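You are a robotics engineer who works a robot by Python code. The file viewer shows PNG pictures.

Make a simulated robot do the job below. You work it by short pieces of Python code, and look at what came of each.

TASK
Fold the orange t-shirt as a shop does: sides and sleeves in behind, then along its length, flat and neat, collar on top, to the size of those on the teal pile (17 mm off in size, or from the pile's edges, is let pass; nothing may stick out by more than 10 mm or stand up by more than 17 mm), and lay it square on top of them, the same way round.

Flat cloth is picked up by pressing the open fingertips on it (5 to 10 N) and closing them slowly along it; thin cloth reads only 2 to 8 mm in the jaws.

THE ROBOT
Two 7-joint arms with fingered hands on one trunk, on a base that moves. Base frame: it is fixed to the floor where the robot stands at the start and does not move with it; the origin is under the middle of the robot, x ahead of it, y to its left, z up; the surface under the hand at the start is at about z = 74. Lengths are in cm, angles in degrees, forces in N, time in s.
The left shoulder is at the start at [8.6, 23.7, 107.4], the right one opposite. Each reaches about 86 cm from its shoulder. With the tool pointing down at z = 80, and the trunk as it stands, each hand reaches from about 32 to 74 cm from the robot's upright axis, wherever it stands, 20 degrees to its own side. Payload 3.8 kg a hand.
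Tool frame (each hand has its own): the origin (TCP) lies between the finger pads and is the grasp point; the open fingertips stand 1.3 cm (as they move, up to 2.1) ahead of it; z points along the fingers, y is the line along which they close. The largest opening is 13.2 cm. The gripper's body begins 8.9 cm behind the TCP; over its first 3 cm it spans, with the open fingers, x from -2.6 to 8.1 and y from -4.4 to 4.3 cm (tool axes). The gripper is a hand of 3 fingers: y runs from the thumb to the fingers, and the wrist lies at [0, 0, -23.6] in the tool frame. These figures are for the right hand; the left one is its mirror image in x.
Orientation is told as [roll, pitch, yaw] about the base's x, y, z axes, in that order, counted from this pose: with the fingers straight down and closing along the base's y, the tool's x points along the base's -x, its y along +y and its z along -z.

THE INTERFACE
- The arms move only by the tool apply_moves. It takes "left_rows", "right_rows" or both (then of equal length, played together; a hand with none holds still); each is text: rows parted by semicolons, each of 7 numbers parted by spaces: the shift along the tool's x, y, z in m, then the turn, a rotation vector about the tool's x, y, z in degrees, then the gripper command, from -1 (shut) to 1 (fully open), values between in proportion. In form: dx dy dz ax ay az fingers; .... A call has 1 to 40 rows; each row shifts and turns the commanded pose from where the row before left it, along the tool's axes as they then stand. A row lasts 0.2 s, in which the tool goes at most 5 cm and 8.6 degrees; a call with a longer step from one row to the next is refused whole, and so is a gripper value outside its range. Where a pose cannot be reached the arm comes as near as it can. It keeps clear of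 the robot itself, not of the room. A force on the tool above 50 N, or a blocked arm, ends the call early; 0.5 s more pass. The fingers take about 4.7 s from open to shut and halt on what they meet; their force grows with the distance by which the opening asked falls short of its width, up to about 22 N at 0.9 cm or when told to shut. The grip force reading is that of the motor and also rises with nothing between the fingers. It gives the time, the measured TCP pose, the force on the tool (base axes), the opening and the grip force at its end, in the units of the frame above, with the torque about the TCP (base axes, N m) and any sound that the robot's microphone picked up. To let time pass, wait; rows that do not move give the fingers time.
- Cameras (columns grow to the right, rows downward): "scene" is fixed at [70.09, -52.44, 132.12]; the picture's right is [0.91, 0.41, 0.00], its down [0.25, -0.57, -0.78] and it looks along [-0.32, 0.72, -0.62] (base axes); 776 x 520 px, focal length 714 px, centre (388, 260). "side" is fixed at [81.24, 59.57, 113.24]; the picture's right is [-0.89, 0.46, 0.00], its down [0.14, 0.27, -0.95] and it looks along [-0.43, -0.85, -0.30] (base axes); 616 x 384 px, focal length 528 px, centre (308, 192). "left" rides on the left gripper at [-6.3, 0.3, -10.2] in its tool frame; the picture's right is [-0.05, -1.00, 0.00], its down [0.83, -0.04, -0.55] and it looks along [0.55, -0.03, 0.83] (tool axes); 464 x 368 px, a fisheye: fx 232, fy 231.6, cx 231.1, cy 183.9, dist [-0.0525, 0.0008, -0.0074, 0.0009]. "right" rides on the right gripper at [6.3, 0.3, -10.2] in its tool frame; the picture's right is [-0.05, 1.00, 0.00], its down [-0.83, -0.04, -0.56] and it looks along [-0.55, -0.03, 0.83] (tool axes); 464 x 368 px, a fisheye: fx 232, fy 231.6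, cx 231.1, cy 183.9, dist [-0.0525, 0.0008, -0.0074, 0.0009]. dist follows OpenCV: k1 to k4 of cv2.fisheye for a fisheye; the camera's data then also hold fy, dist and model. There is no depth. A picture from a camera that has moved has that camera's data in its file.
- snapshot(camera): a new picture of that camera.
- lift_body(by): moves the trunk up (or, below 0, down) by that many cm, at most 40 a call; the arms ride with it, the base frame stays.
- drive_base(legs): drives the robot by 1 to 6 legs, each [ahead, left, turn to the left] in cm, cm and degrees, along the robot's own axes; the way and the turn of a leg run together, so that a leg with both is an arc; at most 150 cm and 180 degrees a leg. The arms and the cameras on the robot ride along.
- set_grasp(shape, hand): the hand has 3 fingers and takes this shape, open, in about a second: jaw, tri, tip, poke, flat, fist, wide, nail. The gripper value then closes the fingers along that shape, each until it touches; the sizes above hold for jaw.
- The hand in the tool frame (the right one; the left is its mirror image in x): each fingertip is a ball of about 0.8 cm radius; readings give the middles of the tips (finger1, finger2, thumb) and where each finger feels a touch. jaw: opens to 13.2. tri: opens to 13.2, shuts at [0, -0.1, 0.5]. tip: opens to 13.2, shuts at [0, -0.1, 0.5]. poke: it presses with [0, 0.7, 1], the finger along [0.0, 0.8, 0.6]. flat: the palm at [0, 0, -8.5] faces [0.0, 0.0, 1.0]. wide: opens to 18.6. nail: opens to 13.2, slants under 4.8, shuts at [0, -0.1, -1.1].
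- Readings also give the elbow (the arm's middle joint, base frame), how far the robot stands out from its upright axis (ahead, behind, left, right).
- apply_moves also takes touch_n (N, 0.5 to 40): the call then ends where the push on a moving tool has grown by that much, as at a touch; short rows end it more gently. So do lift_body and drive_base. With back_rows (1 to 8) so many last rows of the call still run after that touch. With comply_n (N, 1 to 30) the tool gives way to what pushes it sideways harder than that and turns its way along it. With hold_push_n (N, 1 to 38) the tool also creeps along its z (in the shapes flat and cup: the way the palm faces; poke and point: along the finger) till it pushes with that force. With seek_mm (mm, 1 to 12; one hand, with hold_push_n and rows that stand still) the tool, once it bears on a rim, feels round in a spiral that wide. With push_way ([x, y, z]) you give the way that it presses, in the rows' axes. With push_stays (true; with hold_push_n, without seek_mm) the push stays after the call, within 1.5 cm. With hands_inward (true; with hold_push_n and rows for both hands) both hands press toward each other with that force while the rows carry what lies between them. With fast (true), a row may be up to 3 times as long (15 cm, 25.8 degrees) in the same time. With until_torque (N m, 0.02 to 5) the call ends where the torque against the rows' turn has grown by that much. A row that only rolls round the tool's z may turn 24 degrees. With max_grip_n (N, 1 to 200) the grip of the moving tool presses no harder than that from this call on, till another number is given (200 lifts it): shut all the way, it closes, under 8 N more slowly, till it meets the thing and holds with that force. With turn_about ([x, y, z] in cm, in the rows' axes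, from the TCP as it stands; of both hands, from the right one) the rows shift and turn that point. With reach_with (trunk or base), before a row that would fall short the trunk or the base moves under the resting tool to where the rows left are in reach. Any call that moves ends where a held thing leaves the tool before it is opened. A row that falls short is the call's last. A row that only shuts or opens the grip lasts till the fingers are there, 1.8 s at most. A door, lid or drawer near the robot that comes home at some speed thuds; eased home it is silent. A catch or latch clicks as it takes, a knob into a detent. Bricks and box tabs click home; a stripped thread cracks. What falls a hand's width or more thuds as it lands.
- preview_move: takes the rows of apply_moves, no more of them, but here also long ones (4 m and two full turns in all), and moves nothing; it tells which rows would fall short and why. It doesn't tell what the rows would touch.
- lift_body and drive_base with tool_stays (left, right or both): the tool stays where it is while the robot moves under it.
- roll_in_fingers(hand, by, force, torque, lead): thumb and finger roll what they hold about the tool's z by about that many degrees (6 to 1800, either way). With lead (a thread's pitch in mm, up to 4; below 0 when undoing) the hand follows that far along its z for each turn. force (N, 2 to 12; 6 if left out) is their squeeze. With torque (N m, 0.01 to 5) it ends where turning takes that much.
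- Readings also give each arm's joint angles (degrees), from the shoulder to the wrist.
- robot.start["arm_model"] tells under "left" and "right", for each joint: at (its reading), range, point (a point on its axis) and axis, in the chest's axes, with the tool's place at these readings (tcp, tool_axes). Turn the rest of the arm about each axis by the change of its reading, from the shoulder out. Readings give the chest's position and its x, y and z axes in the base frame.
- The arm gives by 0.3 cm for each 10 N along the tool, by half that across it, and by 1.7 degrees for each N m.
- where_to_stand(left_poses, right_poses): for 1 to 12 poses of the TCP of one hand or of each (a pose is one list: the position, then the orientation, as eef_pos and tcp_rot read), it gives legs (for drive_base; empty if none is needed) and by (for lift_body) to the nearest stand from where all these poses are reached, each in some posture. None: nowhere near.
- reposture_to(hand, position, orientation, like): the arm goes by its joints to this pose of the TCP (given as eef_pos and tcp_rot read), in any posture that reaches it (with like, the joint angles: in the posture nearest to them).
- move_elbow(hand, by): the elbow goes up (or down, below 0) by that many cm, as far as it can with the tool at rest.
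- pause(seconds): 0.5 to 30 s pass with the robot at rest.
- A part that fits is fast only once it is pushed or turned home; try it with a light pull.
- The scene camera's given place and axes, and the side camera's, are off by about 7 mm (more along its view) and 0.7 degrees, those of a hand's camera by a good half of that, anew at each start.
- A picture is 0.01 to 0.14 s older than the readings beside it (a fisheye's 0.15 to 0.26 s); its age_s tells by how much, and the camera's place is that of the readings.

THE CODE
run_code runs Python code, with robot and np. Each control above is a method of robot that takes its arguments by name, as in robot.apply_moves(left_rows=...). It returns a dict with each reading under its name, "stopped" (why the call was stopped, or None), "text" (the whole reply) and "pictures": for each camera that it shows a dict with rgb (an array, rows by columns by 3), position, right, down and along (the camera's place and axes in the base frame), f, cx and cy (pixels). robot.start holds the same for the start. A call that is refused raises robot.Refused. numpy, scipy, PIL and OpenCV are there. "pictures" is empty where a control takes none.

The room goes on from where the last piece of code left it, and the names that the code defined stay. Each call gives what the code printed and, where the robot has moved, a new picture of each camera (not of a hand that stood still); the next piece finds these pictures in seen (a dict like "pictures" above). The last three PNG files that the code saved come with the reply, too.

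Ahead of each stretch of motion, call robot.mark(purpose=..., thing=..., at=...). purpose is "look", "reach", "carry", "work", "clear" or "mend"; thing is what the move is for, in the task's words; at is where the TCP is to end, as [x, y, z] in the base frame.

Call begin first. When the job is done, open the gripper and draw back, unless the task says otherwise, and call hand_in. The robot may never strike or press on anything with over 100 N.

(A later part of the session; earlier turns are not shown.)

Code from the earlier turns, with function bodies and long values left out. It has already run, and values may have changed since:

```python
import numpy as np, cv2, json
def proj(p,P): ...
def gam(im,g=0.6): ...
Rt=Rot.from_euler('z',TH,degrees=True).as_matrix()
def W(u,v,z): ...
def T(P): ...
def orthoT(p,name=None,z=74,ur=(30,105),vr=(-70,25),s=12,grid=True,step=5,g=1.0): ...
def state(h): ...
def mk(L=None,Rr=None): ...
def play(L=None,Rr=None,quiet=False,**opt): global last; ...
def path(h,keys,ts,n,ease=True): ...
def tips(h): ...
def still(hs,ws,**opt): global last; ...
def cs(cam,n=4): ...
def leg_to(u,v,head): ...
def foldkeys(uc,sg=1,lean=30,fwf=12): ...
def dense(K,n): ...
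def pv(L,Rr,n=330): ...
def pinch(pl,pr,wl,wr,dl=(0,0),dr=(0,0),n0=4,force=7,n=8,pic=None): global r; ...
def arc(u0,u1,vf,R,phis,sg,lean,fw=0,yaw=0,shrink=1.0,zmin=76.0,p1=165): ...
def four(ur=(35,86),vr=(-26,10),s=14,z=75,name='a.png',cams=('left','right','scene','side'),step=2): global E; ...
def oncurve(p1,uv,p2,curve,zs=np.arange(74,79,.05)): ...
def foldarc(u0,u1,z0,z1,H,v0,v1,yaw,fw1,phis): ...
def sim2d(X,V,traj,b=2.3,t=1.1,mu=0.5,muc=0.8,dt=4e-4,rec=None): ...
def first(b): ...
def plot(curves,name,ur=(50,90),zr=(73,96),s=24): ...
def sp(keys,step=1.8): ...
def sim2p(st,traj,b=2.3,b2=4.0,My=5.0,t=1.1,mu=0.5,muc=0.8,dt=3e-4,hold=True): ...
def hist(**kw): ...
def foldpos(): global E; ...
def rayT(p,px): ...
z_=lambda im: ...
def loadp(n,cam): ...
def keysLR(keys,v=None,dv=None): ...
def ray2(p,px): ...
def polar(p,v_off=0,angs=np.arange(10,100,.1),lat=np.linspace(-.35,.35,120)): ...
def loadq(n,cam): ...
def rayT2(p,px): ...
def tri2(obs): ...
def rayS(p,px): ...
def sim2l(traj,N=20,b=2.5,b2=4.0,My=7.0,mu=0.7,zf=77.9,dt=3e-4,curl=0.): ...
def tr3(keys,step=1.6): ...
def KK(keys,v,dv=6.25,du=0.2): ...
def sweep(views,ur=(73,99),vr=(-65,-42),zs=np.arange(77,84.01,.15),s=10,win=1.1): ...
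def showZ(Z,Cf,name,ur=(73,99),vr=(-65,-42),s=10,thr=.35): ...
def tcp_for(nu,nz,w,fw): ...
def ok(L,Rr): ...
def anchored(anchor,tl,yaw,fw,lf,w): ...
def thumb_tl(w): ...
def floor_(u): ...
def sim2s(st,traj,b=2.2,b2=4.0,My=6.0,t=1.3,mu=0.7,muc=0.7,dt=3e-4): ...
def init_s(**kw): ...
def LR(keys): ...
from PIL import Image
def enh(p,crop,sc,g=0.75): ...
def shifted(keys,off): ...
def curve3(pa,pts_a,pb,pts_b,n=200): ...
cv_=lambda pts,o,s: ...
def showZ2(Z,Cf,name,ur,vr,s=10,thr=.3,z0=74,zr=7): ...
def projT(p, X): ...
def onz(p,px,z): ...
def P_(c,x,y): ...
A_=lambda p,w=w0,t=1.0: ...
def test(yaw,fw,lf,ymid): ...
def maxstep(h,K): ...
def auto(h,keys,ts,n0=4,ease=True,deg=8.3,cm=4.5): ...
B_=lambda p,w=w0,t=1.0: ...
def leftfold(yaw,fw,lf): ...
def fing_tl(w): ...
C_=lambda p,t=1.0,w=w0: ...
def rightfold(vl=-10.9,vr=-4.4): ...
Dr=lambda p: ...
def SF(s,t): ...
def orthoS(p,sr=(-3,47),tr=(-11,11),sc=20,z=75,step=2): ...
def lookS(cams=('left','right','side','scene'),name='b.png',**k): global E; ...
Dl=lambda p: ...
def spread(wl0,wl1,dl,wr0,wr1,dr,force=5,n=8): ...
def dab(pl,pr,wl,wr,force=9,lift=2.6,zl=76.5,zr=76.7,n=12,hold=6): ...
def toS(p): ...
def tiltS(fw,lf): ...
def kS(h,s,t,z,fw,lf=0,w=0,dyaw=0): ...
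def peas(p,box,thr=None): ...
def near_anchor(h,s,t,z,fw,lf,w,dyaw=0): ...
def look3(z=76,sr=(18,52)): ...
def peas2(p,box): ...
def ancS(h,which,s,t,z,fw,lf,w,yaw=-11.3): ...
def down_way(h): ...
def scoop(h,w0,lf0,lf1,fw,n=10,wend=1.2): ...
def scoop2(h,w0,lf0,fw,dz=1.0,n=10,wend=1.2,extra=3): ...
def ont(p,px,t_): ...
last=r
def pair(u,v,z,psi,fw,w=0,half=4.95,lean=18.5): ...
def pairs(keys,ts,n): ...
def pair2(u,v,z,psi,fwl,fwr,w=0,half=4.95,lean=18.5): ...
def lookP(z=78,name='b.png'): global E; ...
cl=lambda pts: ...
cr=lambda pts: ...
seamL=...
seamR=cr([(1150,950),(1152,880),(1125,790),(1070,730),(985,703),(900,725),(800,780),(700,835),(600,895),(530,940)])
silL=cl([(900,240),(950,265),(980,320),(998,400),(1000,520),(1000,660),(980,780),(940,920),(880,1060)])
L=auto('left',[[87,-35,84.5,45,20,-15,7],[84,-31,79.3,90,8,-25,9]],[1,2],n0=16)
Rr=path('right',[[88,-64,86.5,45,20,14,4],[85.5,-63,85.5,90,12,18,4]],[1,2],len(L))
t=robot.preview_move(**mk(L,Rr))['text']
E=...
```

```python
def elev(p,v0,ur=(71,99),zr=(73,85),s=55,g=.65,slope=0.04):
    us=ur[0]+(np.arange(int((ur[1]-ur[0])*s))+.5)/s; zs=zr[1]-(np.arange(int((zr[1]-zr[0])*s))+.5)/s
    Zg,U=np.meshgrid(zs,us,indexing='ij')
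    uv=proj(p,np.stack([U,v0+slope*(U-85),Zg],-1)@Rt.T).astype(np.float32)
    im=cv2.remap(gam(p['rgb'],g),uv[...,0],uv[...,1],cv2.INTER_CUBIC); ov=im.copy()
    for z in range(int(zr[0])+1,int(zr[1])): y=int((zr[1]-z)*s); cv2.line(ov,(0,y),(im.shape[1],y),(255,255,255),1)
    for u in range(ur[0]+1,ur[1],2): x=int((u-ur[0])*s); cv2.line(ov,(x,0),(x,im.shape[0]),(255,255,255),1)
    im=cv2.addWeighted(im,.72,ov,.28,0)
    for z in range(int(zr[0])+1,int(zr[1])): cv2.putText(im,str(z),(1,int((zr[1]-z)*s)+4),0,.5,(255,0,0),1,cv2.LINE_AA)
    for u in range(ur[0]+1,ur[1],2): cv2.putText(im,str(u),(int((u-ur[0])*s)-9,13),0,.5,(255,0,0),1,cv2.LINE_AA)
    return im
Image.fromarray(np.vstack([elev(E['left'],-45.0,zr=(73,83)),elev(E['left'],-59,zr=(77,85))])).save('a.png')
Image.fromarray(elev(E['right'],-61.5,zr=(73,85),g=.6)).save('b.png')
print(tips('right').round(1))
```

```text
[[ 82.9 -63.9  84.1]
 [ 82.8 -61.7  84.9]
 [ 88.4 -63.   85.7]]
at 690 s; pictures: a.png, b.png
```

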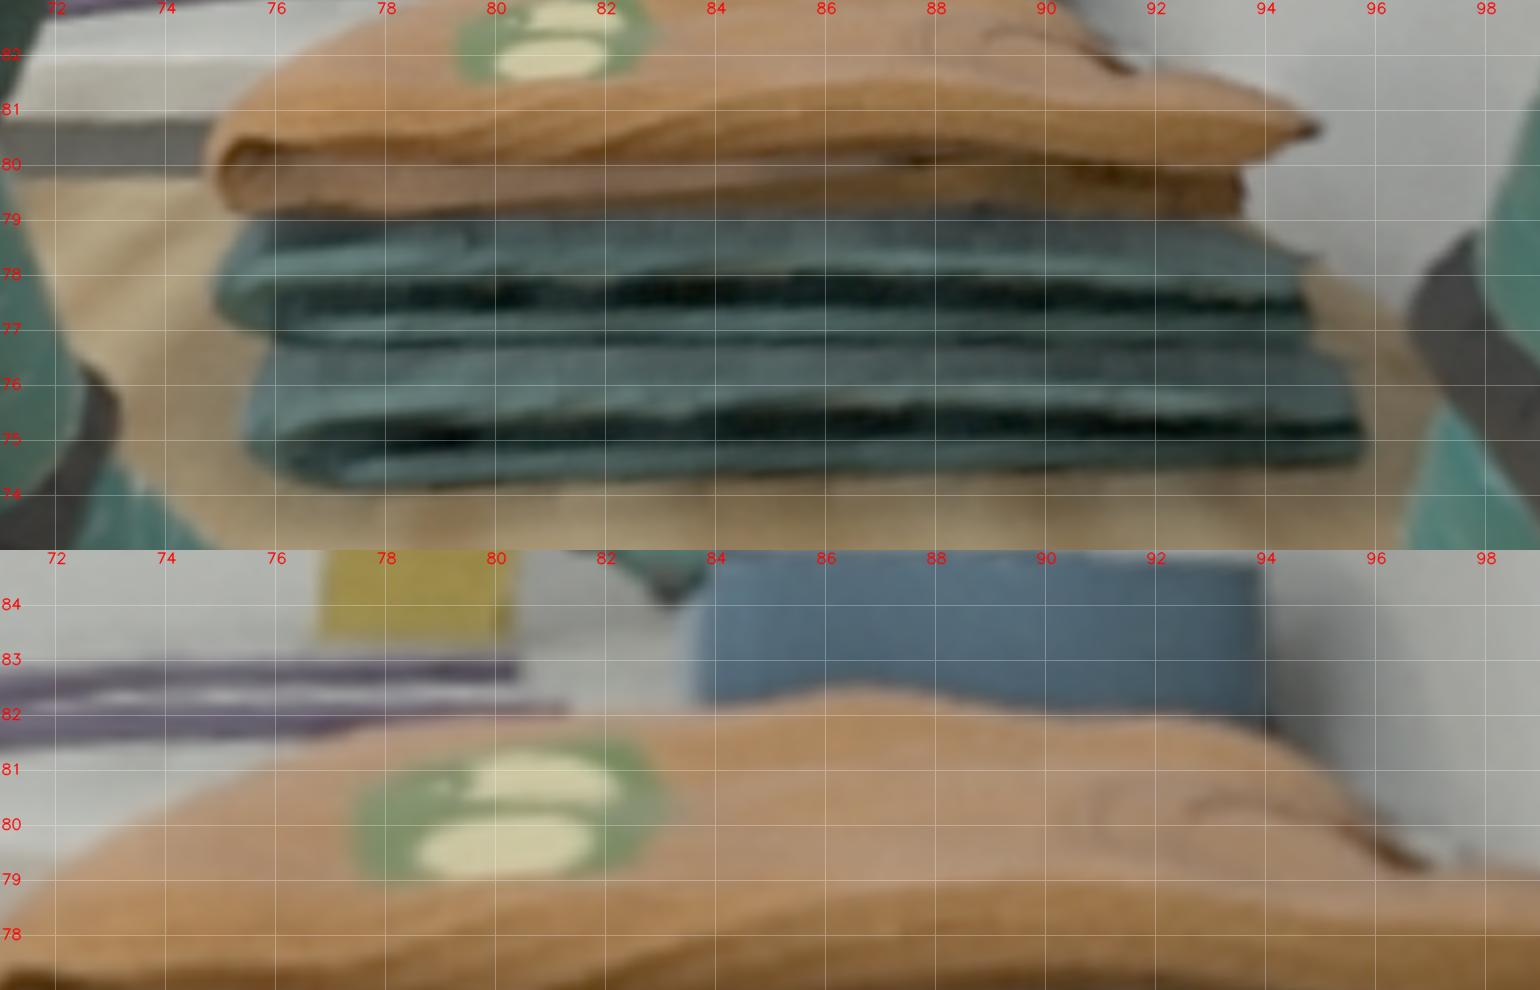

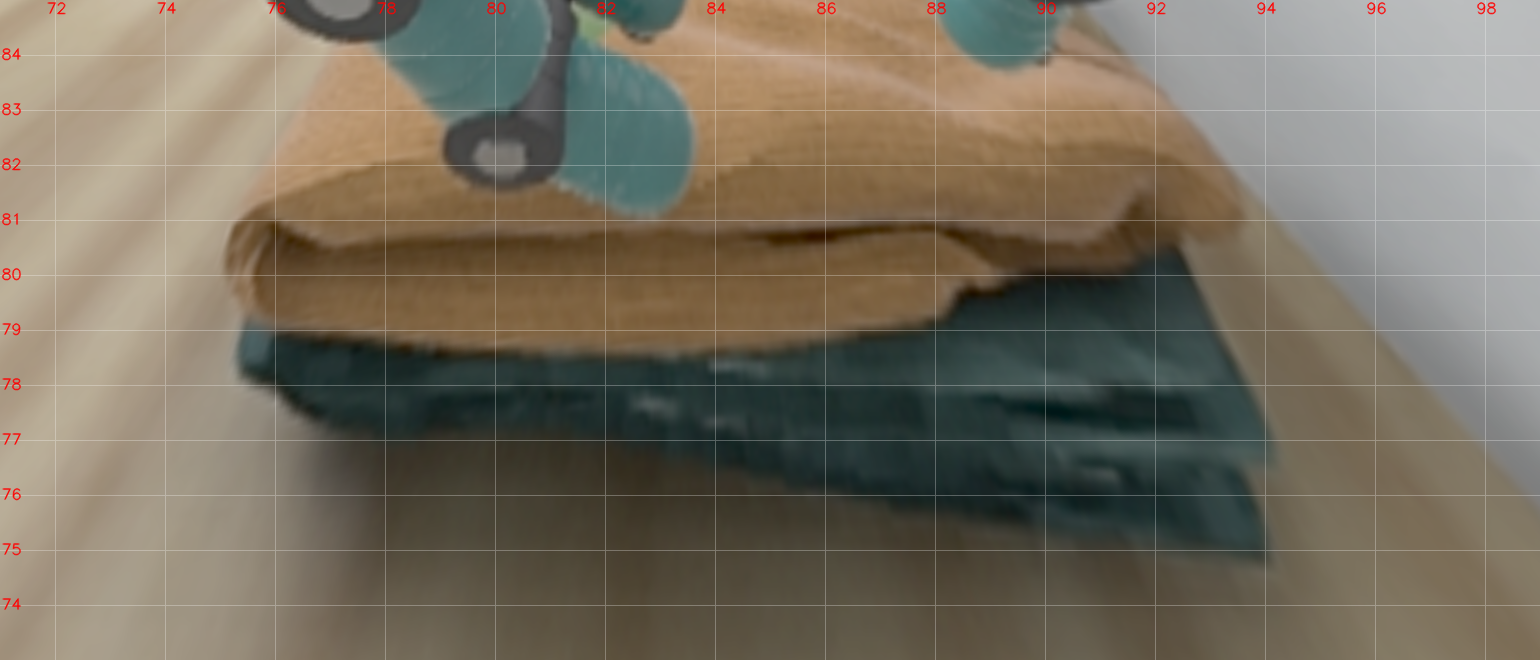

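```python
robot.mark(purpose="work",thing="orange t-shirt on the pile (press flat)",at=[float(x) for x in W(86,-58.9,80)])
def profile(p=None,v0=-59,us=np.arange(75,96,1.0)):
    p=p or cs('left',12); zs=np.arange(78,85,.02); out=[]
    a=np.asarray(p['rgb']).astype(np.float32)
    for u in us:
        P=np.stack([np.full_like(zs,u),np.full_like(zs,v0+.04*(u-85)),zs],-1)@Rt.T; uv=proj(p,P).astype(np.float32)
        c=cv2.remap(a,uv[None,:,0],uv[None,:,1],cv2.INTER_LINEAR)[0]; sc=(c[:,0]-c[:,2])/(c.sum(1)+1)
        m=np.where((sc>0.095)&(zs<83.2))[0]; out.append(zs[m.max()] if len(m) else np.nan)
    return np.round(out,1)
print(np.arange(75,96)); P0=profile(E['left']); print(P0)
Rr=path('right',[[85.8,-59.8,84.5,90,8,6,2.2],[86,-58.9,81.0,90,6,0,2.2]],[1,2],9); Rr[4:,6]=2.2
t=robot.preview_move(**mk(None,Rr))['text']; print(t[:200])
if 'every row' in t:
    play(None,Rr)
    r=still(['right'],[2.2]*18,hold_push_n=12); print(tips('right').round(2))
    i1=elev(cs('left',8),-59,zr=(77,85))
    Rr=path('right',[[85.8,-58.9,83.6,90,6,0,2.2],[81.4,-59.1,84.2,90,3,0,2.2]],[1,2],7)
    play(None,Rr)
    p=cs('left',12); print(profile(p))
    Image.fromarray(np.vstack([i1,elev(p,-59,zr=(77,85))])).save('a.png')
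```

```text
[75 76 77 78 79 80 81 82 83 84 85 86 87 88 89 90 91 92 93 94 95]
[80.7 81.2 81.6 81.8 81.9 82.  82.  82.  82.  82.1 82.2 82.4 82.4 82.3 82.1 82.  82.  82.  81.9 81.8 81.1]
every row is in reach
right fingertips at the last pose, as now bent (base frame): [[89.4, -50.5, 80.2], [89.2, -48.1, 80.2], [94.9, -48.7, 80.9]]
t 692.1 stopped None
  left [ 83.9 -31.   79.3  89.8   7.9 -24.9] w 8.85 gf 0.1 F [-0.3, -0.5, 0.0] q [110, 49, -91, 61, -60, 55, 26]
  right [ 86.  -58.9  81.   89.9   6.2  -0. ] w 2.28 gf 0.1 F [0.3, -0.7, 1.2] q [106, 39, -68, 46, 81, -84, -150]
   > stops so far: 3
t 696.1 stopped None
  left [ 83.8 -31.   79.4  89.8   8.  -24.9] w 8.85 gf 0.1 F [-0.2, -0.6, 0.3] q [110, 49, -91, 61, -60, 55, 26]
  right [ 86.1 -58.9  80.4  89.9   6.1   0.1] w 2.1 gf 0.0 F [-1.0, -2.2, 12.0] q [105, 38, -68, 45, 81, -83, -151]
   > stops so far: 3
[[ 84.29 -60.14  79.56]
 [ 84.28 -57.82  79.72]
 [ 88.13 -58.92  80.18]]
t 697.9 stopped None
  left [ 84.  -31.1  79.3  89.8   7.9 -24.9] w 8.85 gf 0.1 F [-0.1, -0.6, 0.0] q [110, 49, -91, 61, -60, 55, 26]
  right [ 81.4 -59.   83.5  89.9   3.1  -0.2] w 2.16 gf 0.1 F [0.3, -0.4, 0.3] q [104, 46, -66, 63, 82, -90, -141]
   > stops so far: 3
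[80.7 81.1 81.6 81.8 81.9 82.  82.  81.9 81.9 81.7 81.7 81.8 81.9 81.8 81.7 81.6 81.7 81.9 81.9 81.7 81.2]
at 698 s; pictures: scene, right, side, a.png
```

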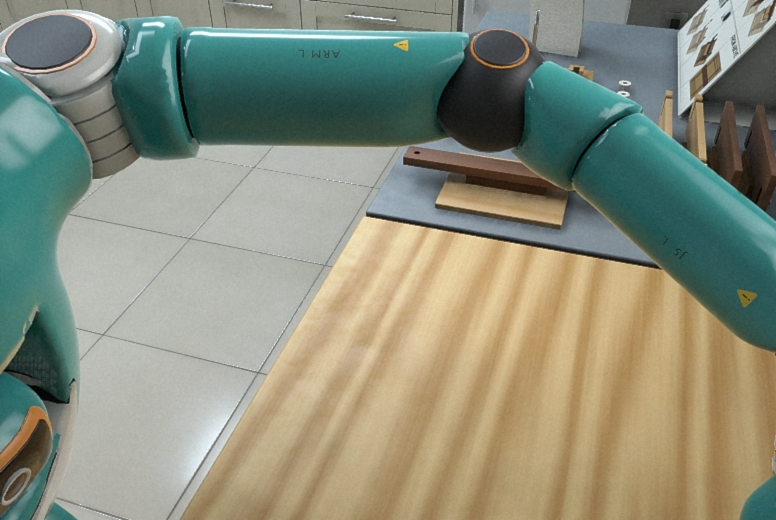

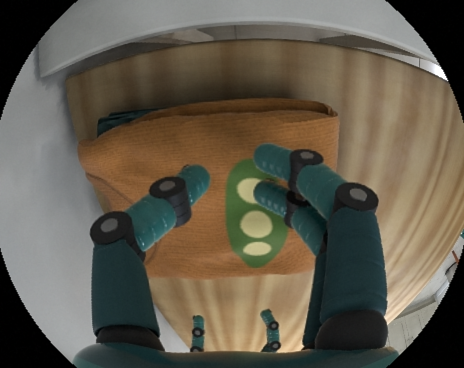

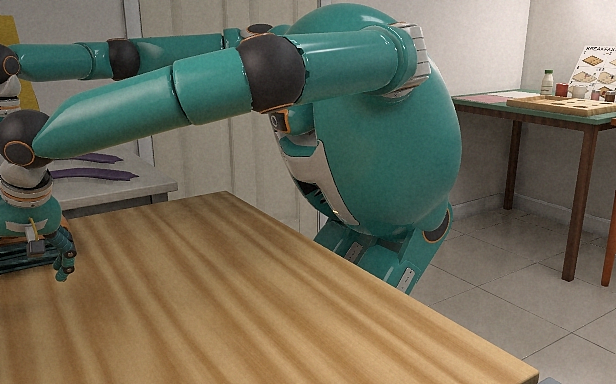

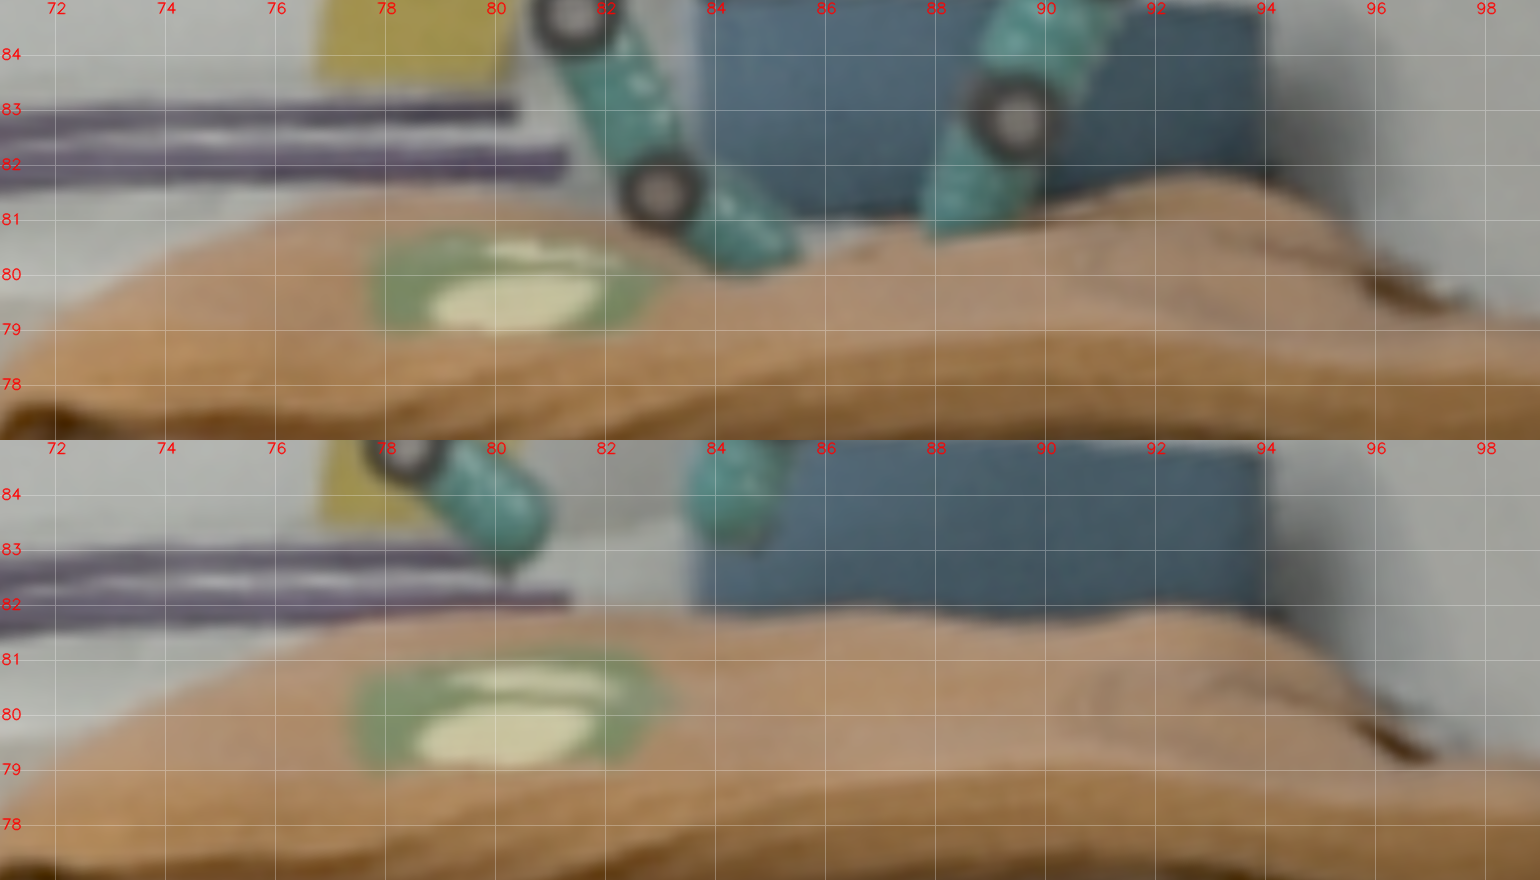

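```python
def press(u,v,fw,w=2.2,z0=81.1,hold=15,F=12,up=83.8):
    s=state('right'); keys=[]; ts=[]
    if s[2]<83: keys.append([s[0],s[1],up-0.4,90,s[4],0,w]); ts.append(0.8)
    t0=ts[-1] if ts else 0
    keys+= [[u,v,up,90,fw,0,w],[u,v,z0,90,fw,0,w]]; d=np.hypot(u-s[0],v-s[1]); ts+=[t0+0.4+d/8,t0+1.2+d/8]
    K=auto('right',keys,ts,n0=int(5+ts[-1]*2.5)); K[2:,6]=w
    t=robot.preview_move(**mk(None,K))['text']
    if 'every row' not in t: print(t[:300]); return False
    play(None,K,quiet=True,touch_n=8) if False else play(None,K,quiet=True)
    still(['right'],[w]*hold,hold_push_n=F); print(tips('right').round(2)); return True
if press(79.8,-58.5,1):
    if press(92.0,-58.6,19,w=1.0,z0=81.2):
        Rr=path('right',[[91.2,-58.6,83.8,90,19,0,1.0],[87,-58,85,90,12,0,2.2]],[1,2],8)
        play(None,Rr)
        p=cs('left',12); print(profile(p))
        Image.fromarray(np.vstack([elev(p,-45.0,zr=(76,83)),elev(p,-59,zr=(77,85))])).save('a.png')
        Image.fromarray(np.array(enh(cs('right',8),(40,40,424,320),4,g=.75))).save('b.png')
```

```text
t 703.0 stopped None
  left [ 83.9 -31.   79.3  89.8   7.9 -24.9] w 8.85 gf 0.0 F [-0.4, -0.7, 0.1] q [110, 49, -91, 61, -60, 55, 26]
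  right [ 79.9 -58.5  80.2  89.8   1.3   0.1] w 2.25 gf 0.0 F [0.4, -1.3, 12.0] q [101, 46, -65, 65, 82, -89, -140]
   > stops so far: 3
[[ 78.01 -59.74  79.68]
 [ 78.   -57.3   79.74]
 [ 82.   -58.56  79.91]]
t 707.6 stopped None
  left [ 83.9 -31.   79.3  89.8   7.9 -24.9] w 8.85 gf 0.1 F [-0.1, 0.1, 0.1] q [110, 49, -91, 61, -60, 55, 26]
  right [ 81.4 -58.5  80.4  90.4   3.2   0.3] w 0.93 gf 0.1 F [-1.3, -2.4, 12.0] q [101, 44, -64, 62, 80, -88, -142]
   > stops so far: 3
[[ 80.16 -59.65  79.75]
 [ 80.2  -57.28  79.73]
 [ 82.84 -58.42  80.07]]
t 709.7 stopped None
  left [ 83.9 -31.   79.3  89.8   7.9 -24.9] w 8.85 gf 0.0 F [-0.3, -0.1, 0.6] q [110, 49, -91, 61, -60, 55, 26]
  right [ 87.  -58.   84.4  90.1  12.   -0.1] w 1.98 gf 0.0 F [0.3, -0.6, 0.1] q [106, 41, -63, 54, 74, -84, -146]
   > stops so far: 3
[80.8 81.  81.3 81.4 81.5 81.5 81.8 81.6 81.7 81.7 81.7 81.8 81.8 81.9 82.  82.2 82.2 82.1 81.7 81.8 81.9]
at 710 s; pictures: scene, right, side, a.png, b.png
```

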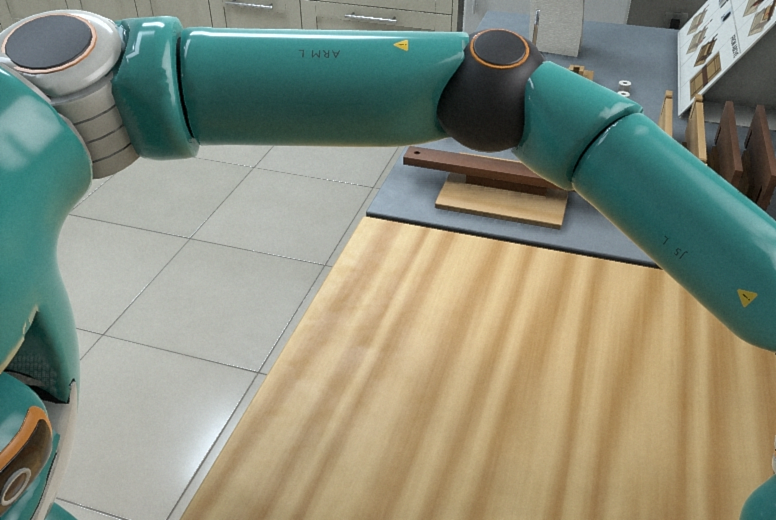

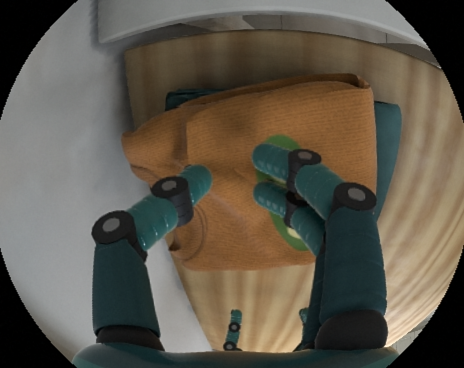

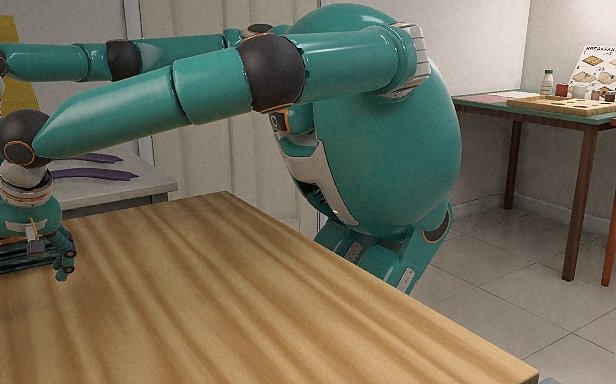

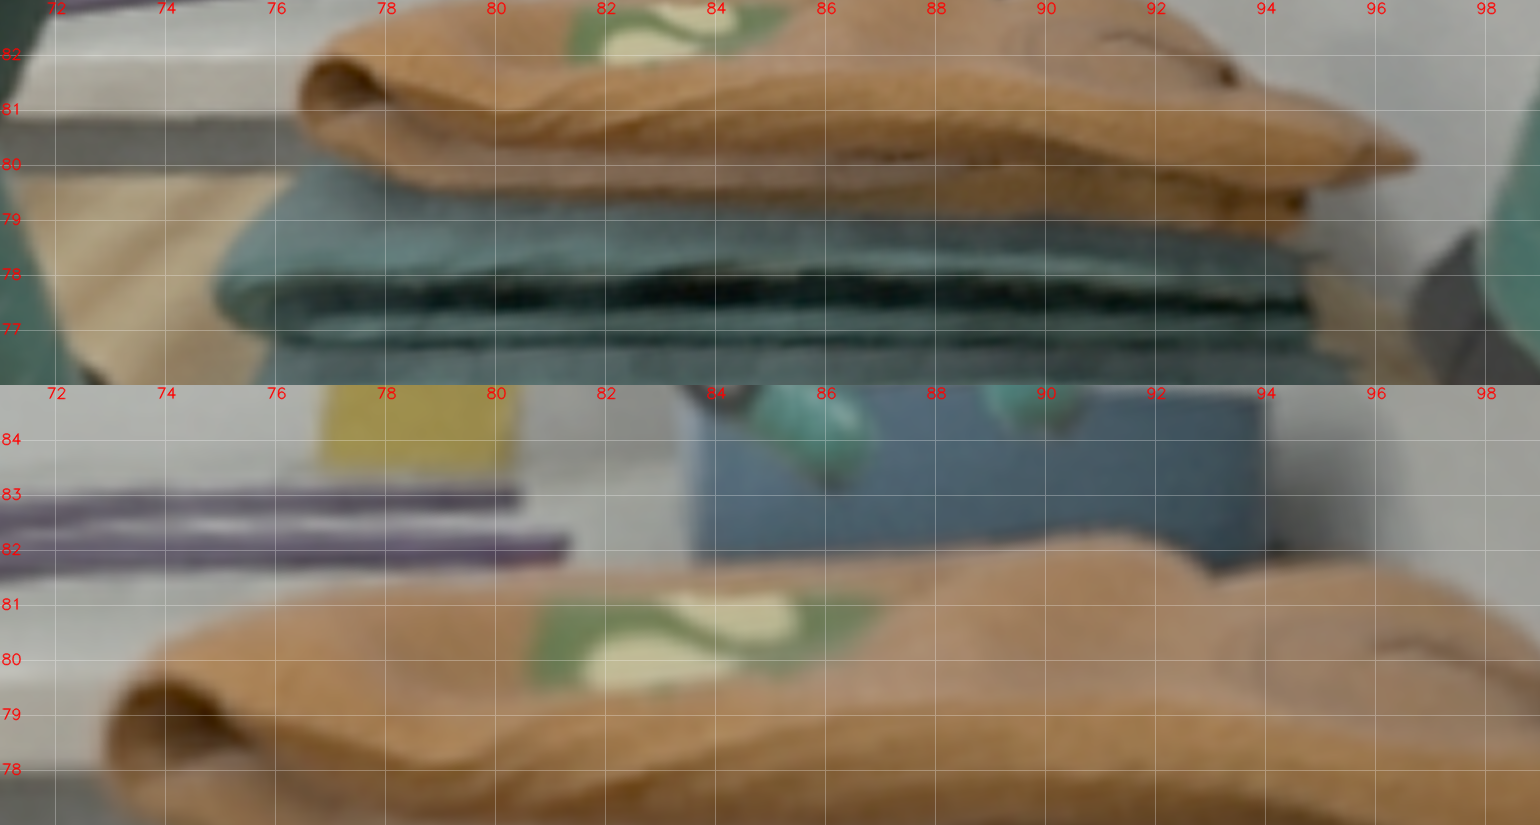

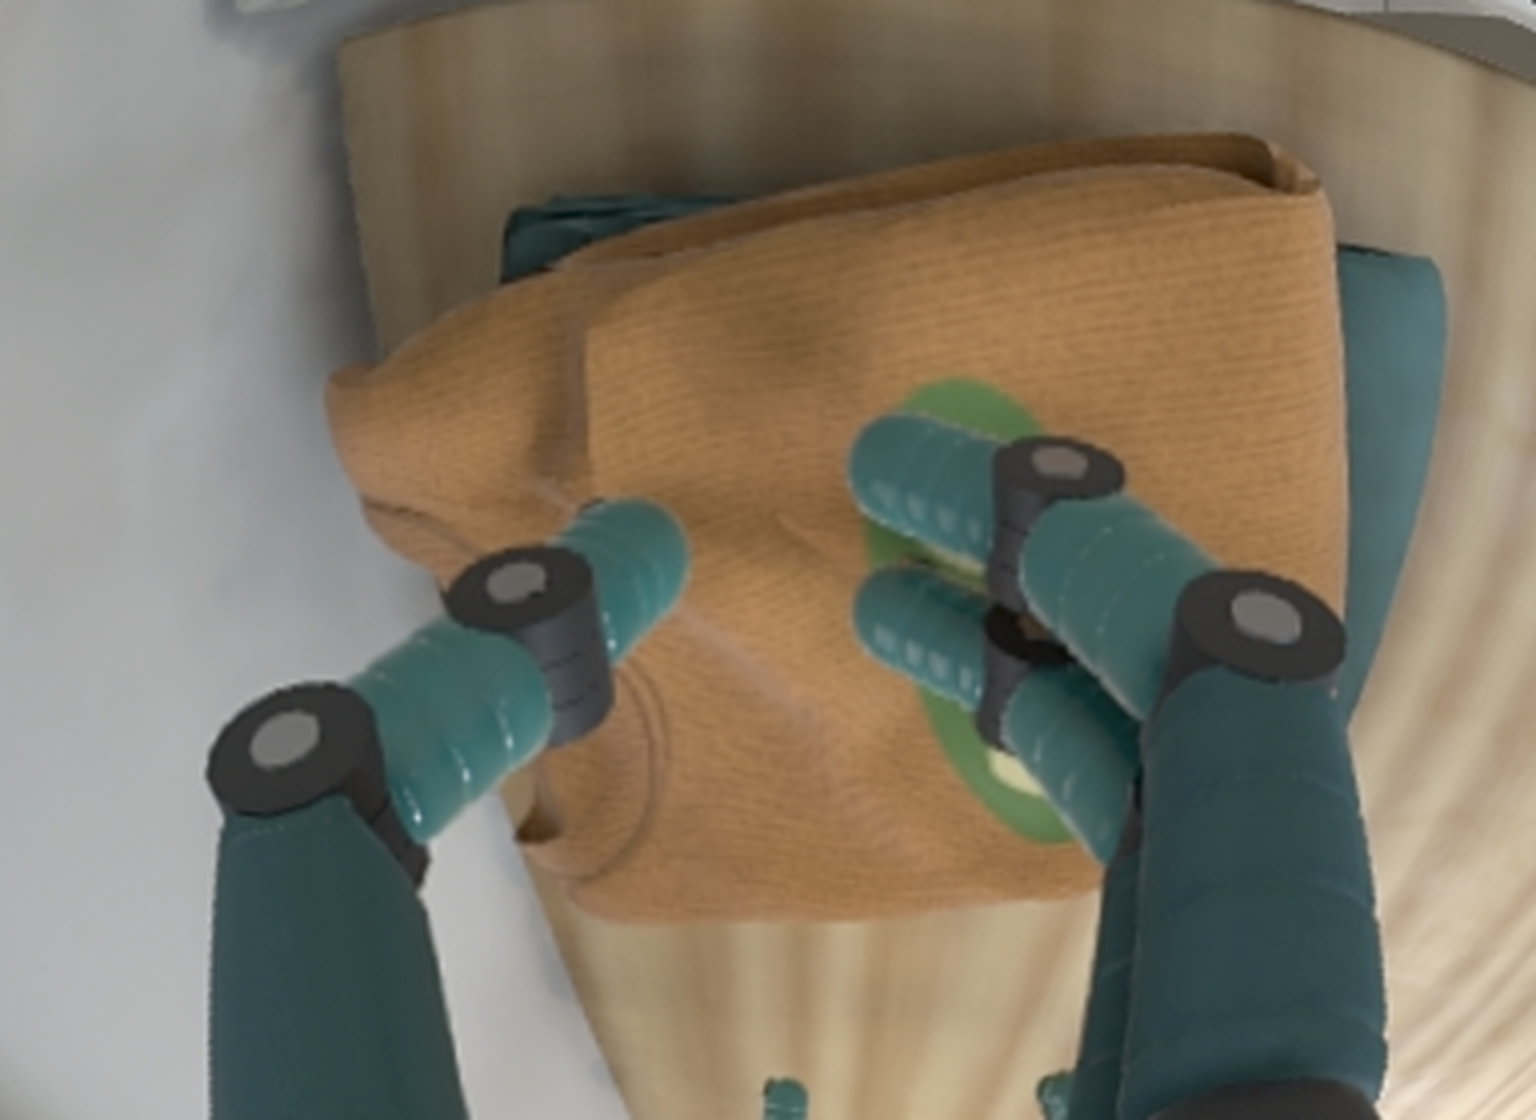

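```python
print(last['text'][-400:])
E={c:cs(c,12) for c in ('left','right','side')}; V3=dict(E)
print(T(E['right']['position']))
Image.fromarray(np.hstack([orthoT(E['right'],ur=(70,102),vr=(-68,-40),s=28,z=z,step=2,g=0.7) for z in (78,80.5)])).save('b.png')
Image.fromarray(np.array(enh(E['left'],(120,180,350,310),7,g=.65))).save('a.png')
```

```text
.8, 53.7, 74.5, -84.1, -145.5]
right_elbow: [63.69, -65.71, 105.92]
right joints allow a turn about the tool's z of: [360.0, -20.0]
trunk travel left (down, up): [-37.6, 10.5]
robot x, y, heading: [20.57, -39.52, 5.8]
stands out: [77.0, 28.0, 42.0, 38.0]
chest position: [24.58, -38.83, 107.55]
chest axes: [[0.8892, 0.0914, -0.4482], [-0.1023, 0.9948, 0.0], [0.4459, 0.0458, 0.8939]]
stops so far: 3
[ 84.6  -64.15  94.29]
at 710 s; pictures: b.png, a.png
```

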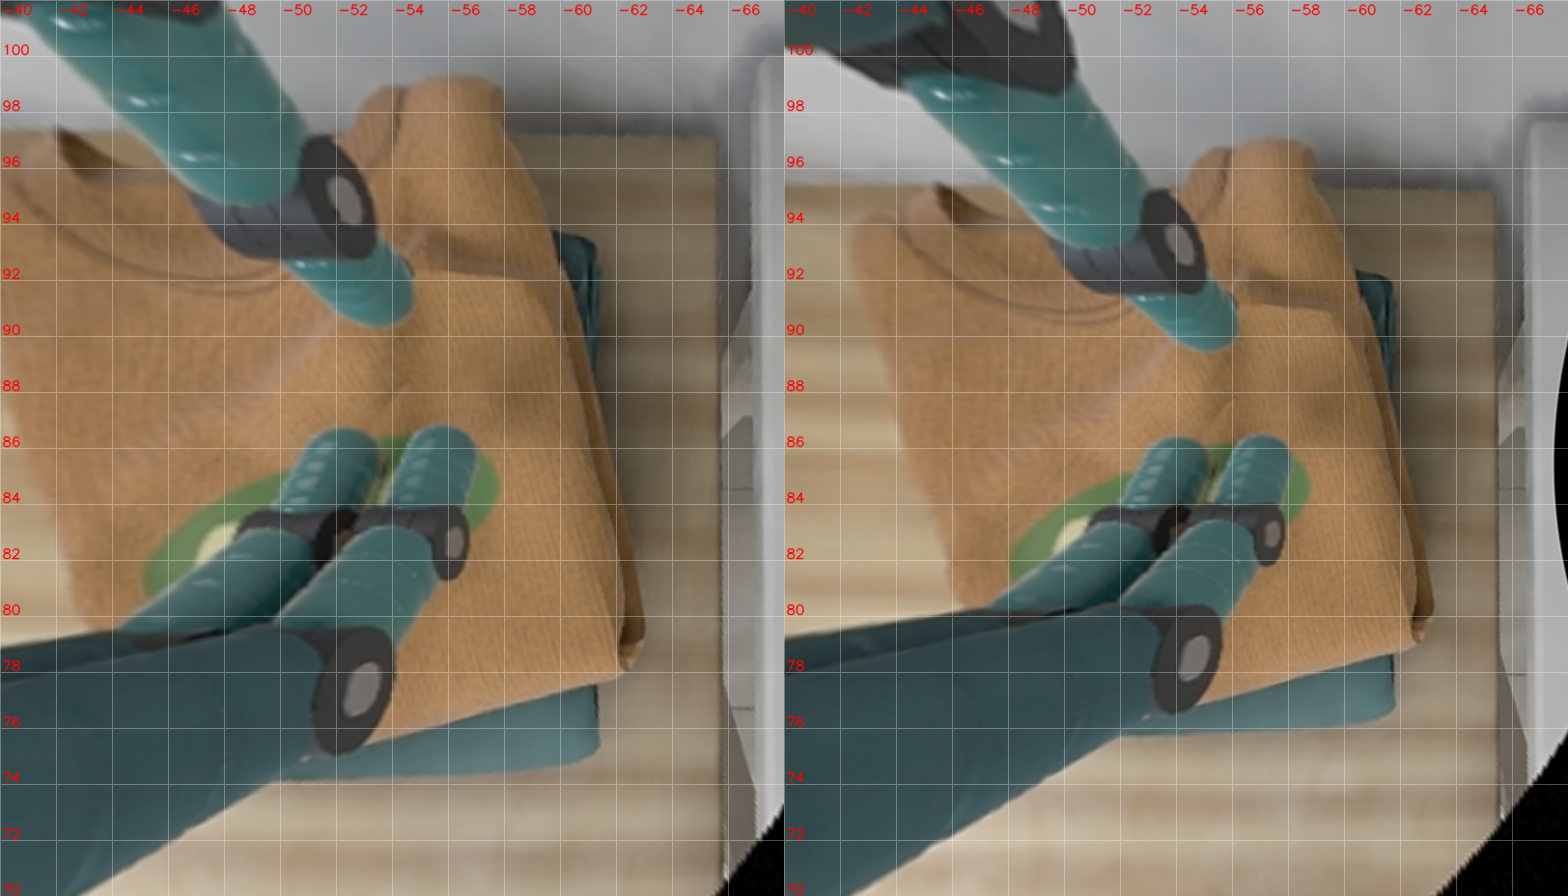

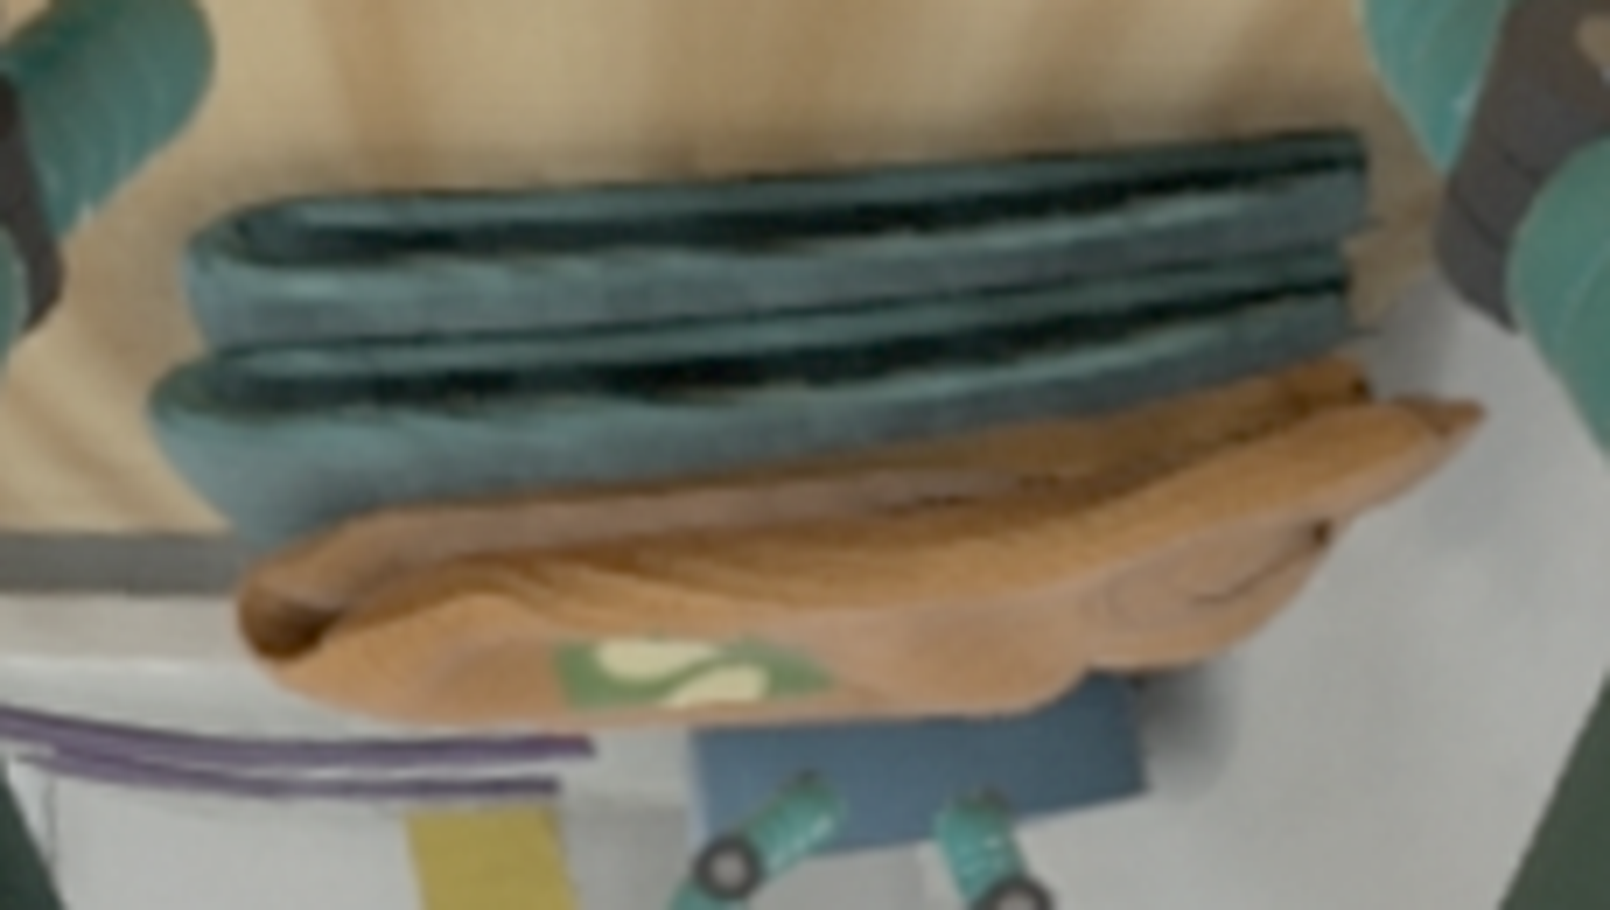

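```python
robot.mark(purpose="mend",thing="orange t-shirt on the pile (slide it back square)",at=[float(x) for x in W(82.1,-54.5,80.4)])
Rr=path('right',[[85.2,-55.8,84.6,97,4,0,6.6],[84.4,-55.0,83.4,100,1,0,6.6],[84.4,-55.0,80.9,100,1,0,6.6]],[1.6,2.2,3],14)
Rr[:,6]=np.minimum(6.6,2.2+0.55*np.arange(1,15))
print(Rr[:,[2,6]].round(1).tolist())
t=robot.preview_move(**mk(None,Rr))['text']; print(t[:200])
if 'every row' in t:
    r=play(None,Rr)
    if r['stopped'] is None:
        r=still(['right'],[6.6]*7,hold_push_n=4); print(tips('right').round(2))
        E={c:cs(c,8) for c in ('left','right')}
        Image.fromarray(np.hstack([orthoT(E['right'],ur=(70,102),vr=(-68,-40),s=28,z=z,step=2,g=0.7) for z in (78,80)])).save('b.png')
        Image.fromarray(np.vstack([elev(E['left'],-45.0,zr=(76,84)),elev(E['left'],-55,zr=(77,85))])).save('a.png')
```

```text
[[84.4, 2.8], [84.5, 3.3], [84.5, 3.9], [84.6, 4.4], [84.6, 5.0], [84.6, 5.5], [84.6, 6.1], [84.5, 6.6], [83.9, 6.6], [83.2, 6.6], [82.4, 6.6], [81.7, 6.6], [81.1, 6.6], [80.9, 6.6]]
every row is in reach
right fingertips at the last pose, as now bent (base frame): [[88.6, -47.0, 80.2], [87.8, -44.7, 80.3], [91.9, -44.7, 80.5]]
t 712.7 stopped None
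  left [ 83.9 -31.   79.3  89.8   7.9 -24.9] w 8.85 gf 0.0 F [0.0, -0.2, 0.1] q [110, 49, -91, 61, -60, 55, 26]
  right [ 84.3 -55.   80.9 100.    0.8  -0.1] w 6.57 gf 0.0 F [0.2, -0.2, 0.9] q [107, 31, -63, 39, 78, -90, -161]
   > stops so far: 3
t 714.6 stopped None
  left [ 83.9 -31.   79.3  89.8   7.9 -24.9] w 8.85 gf 0.1 F [-0.3, 0.0, 0.4] q [110, 49, -91, 61, -60, 55, 26]
  right [ 84.4 -55.1  80.4 100.    0.8  -0.1] w 6.6 gf 0.0 F [0.4, -0.8, 2.2] q [106, 31, -63, 39, 78, -90, -161]
   > stops so far: 3
[[ 80.58 -56.99  79.88]
 [ 80.14 -54.62  79.87]
 [ 88.61 -54.34  80.  ]]
at 715 s; pictures: scene, right, side, b.png, a.png
```

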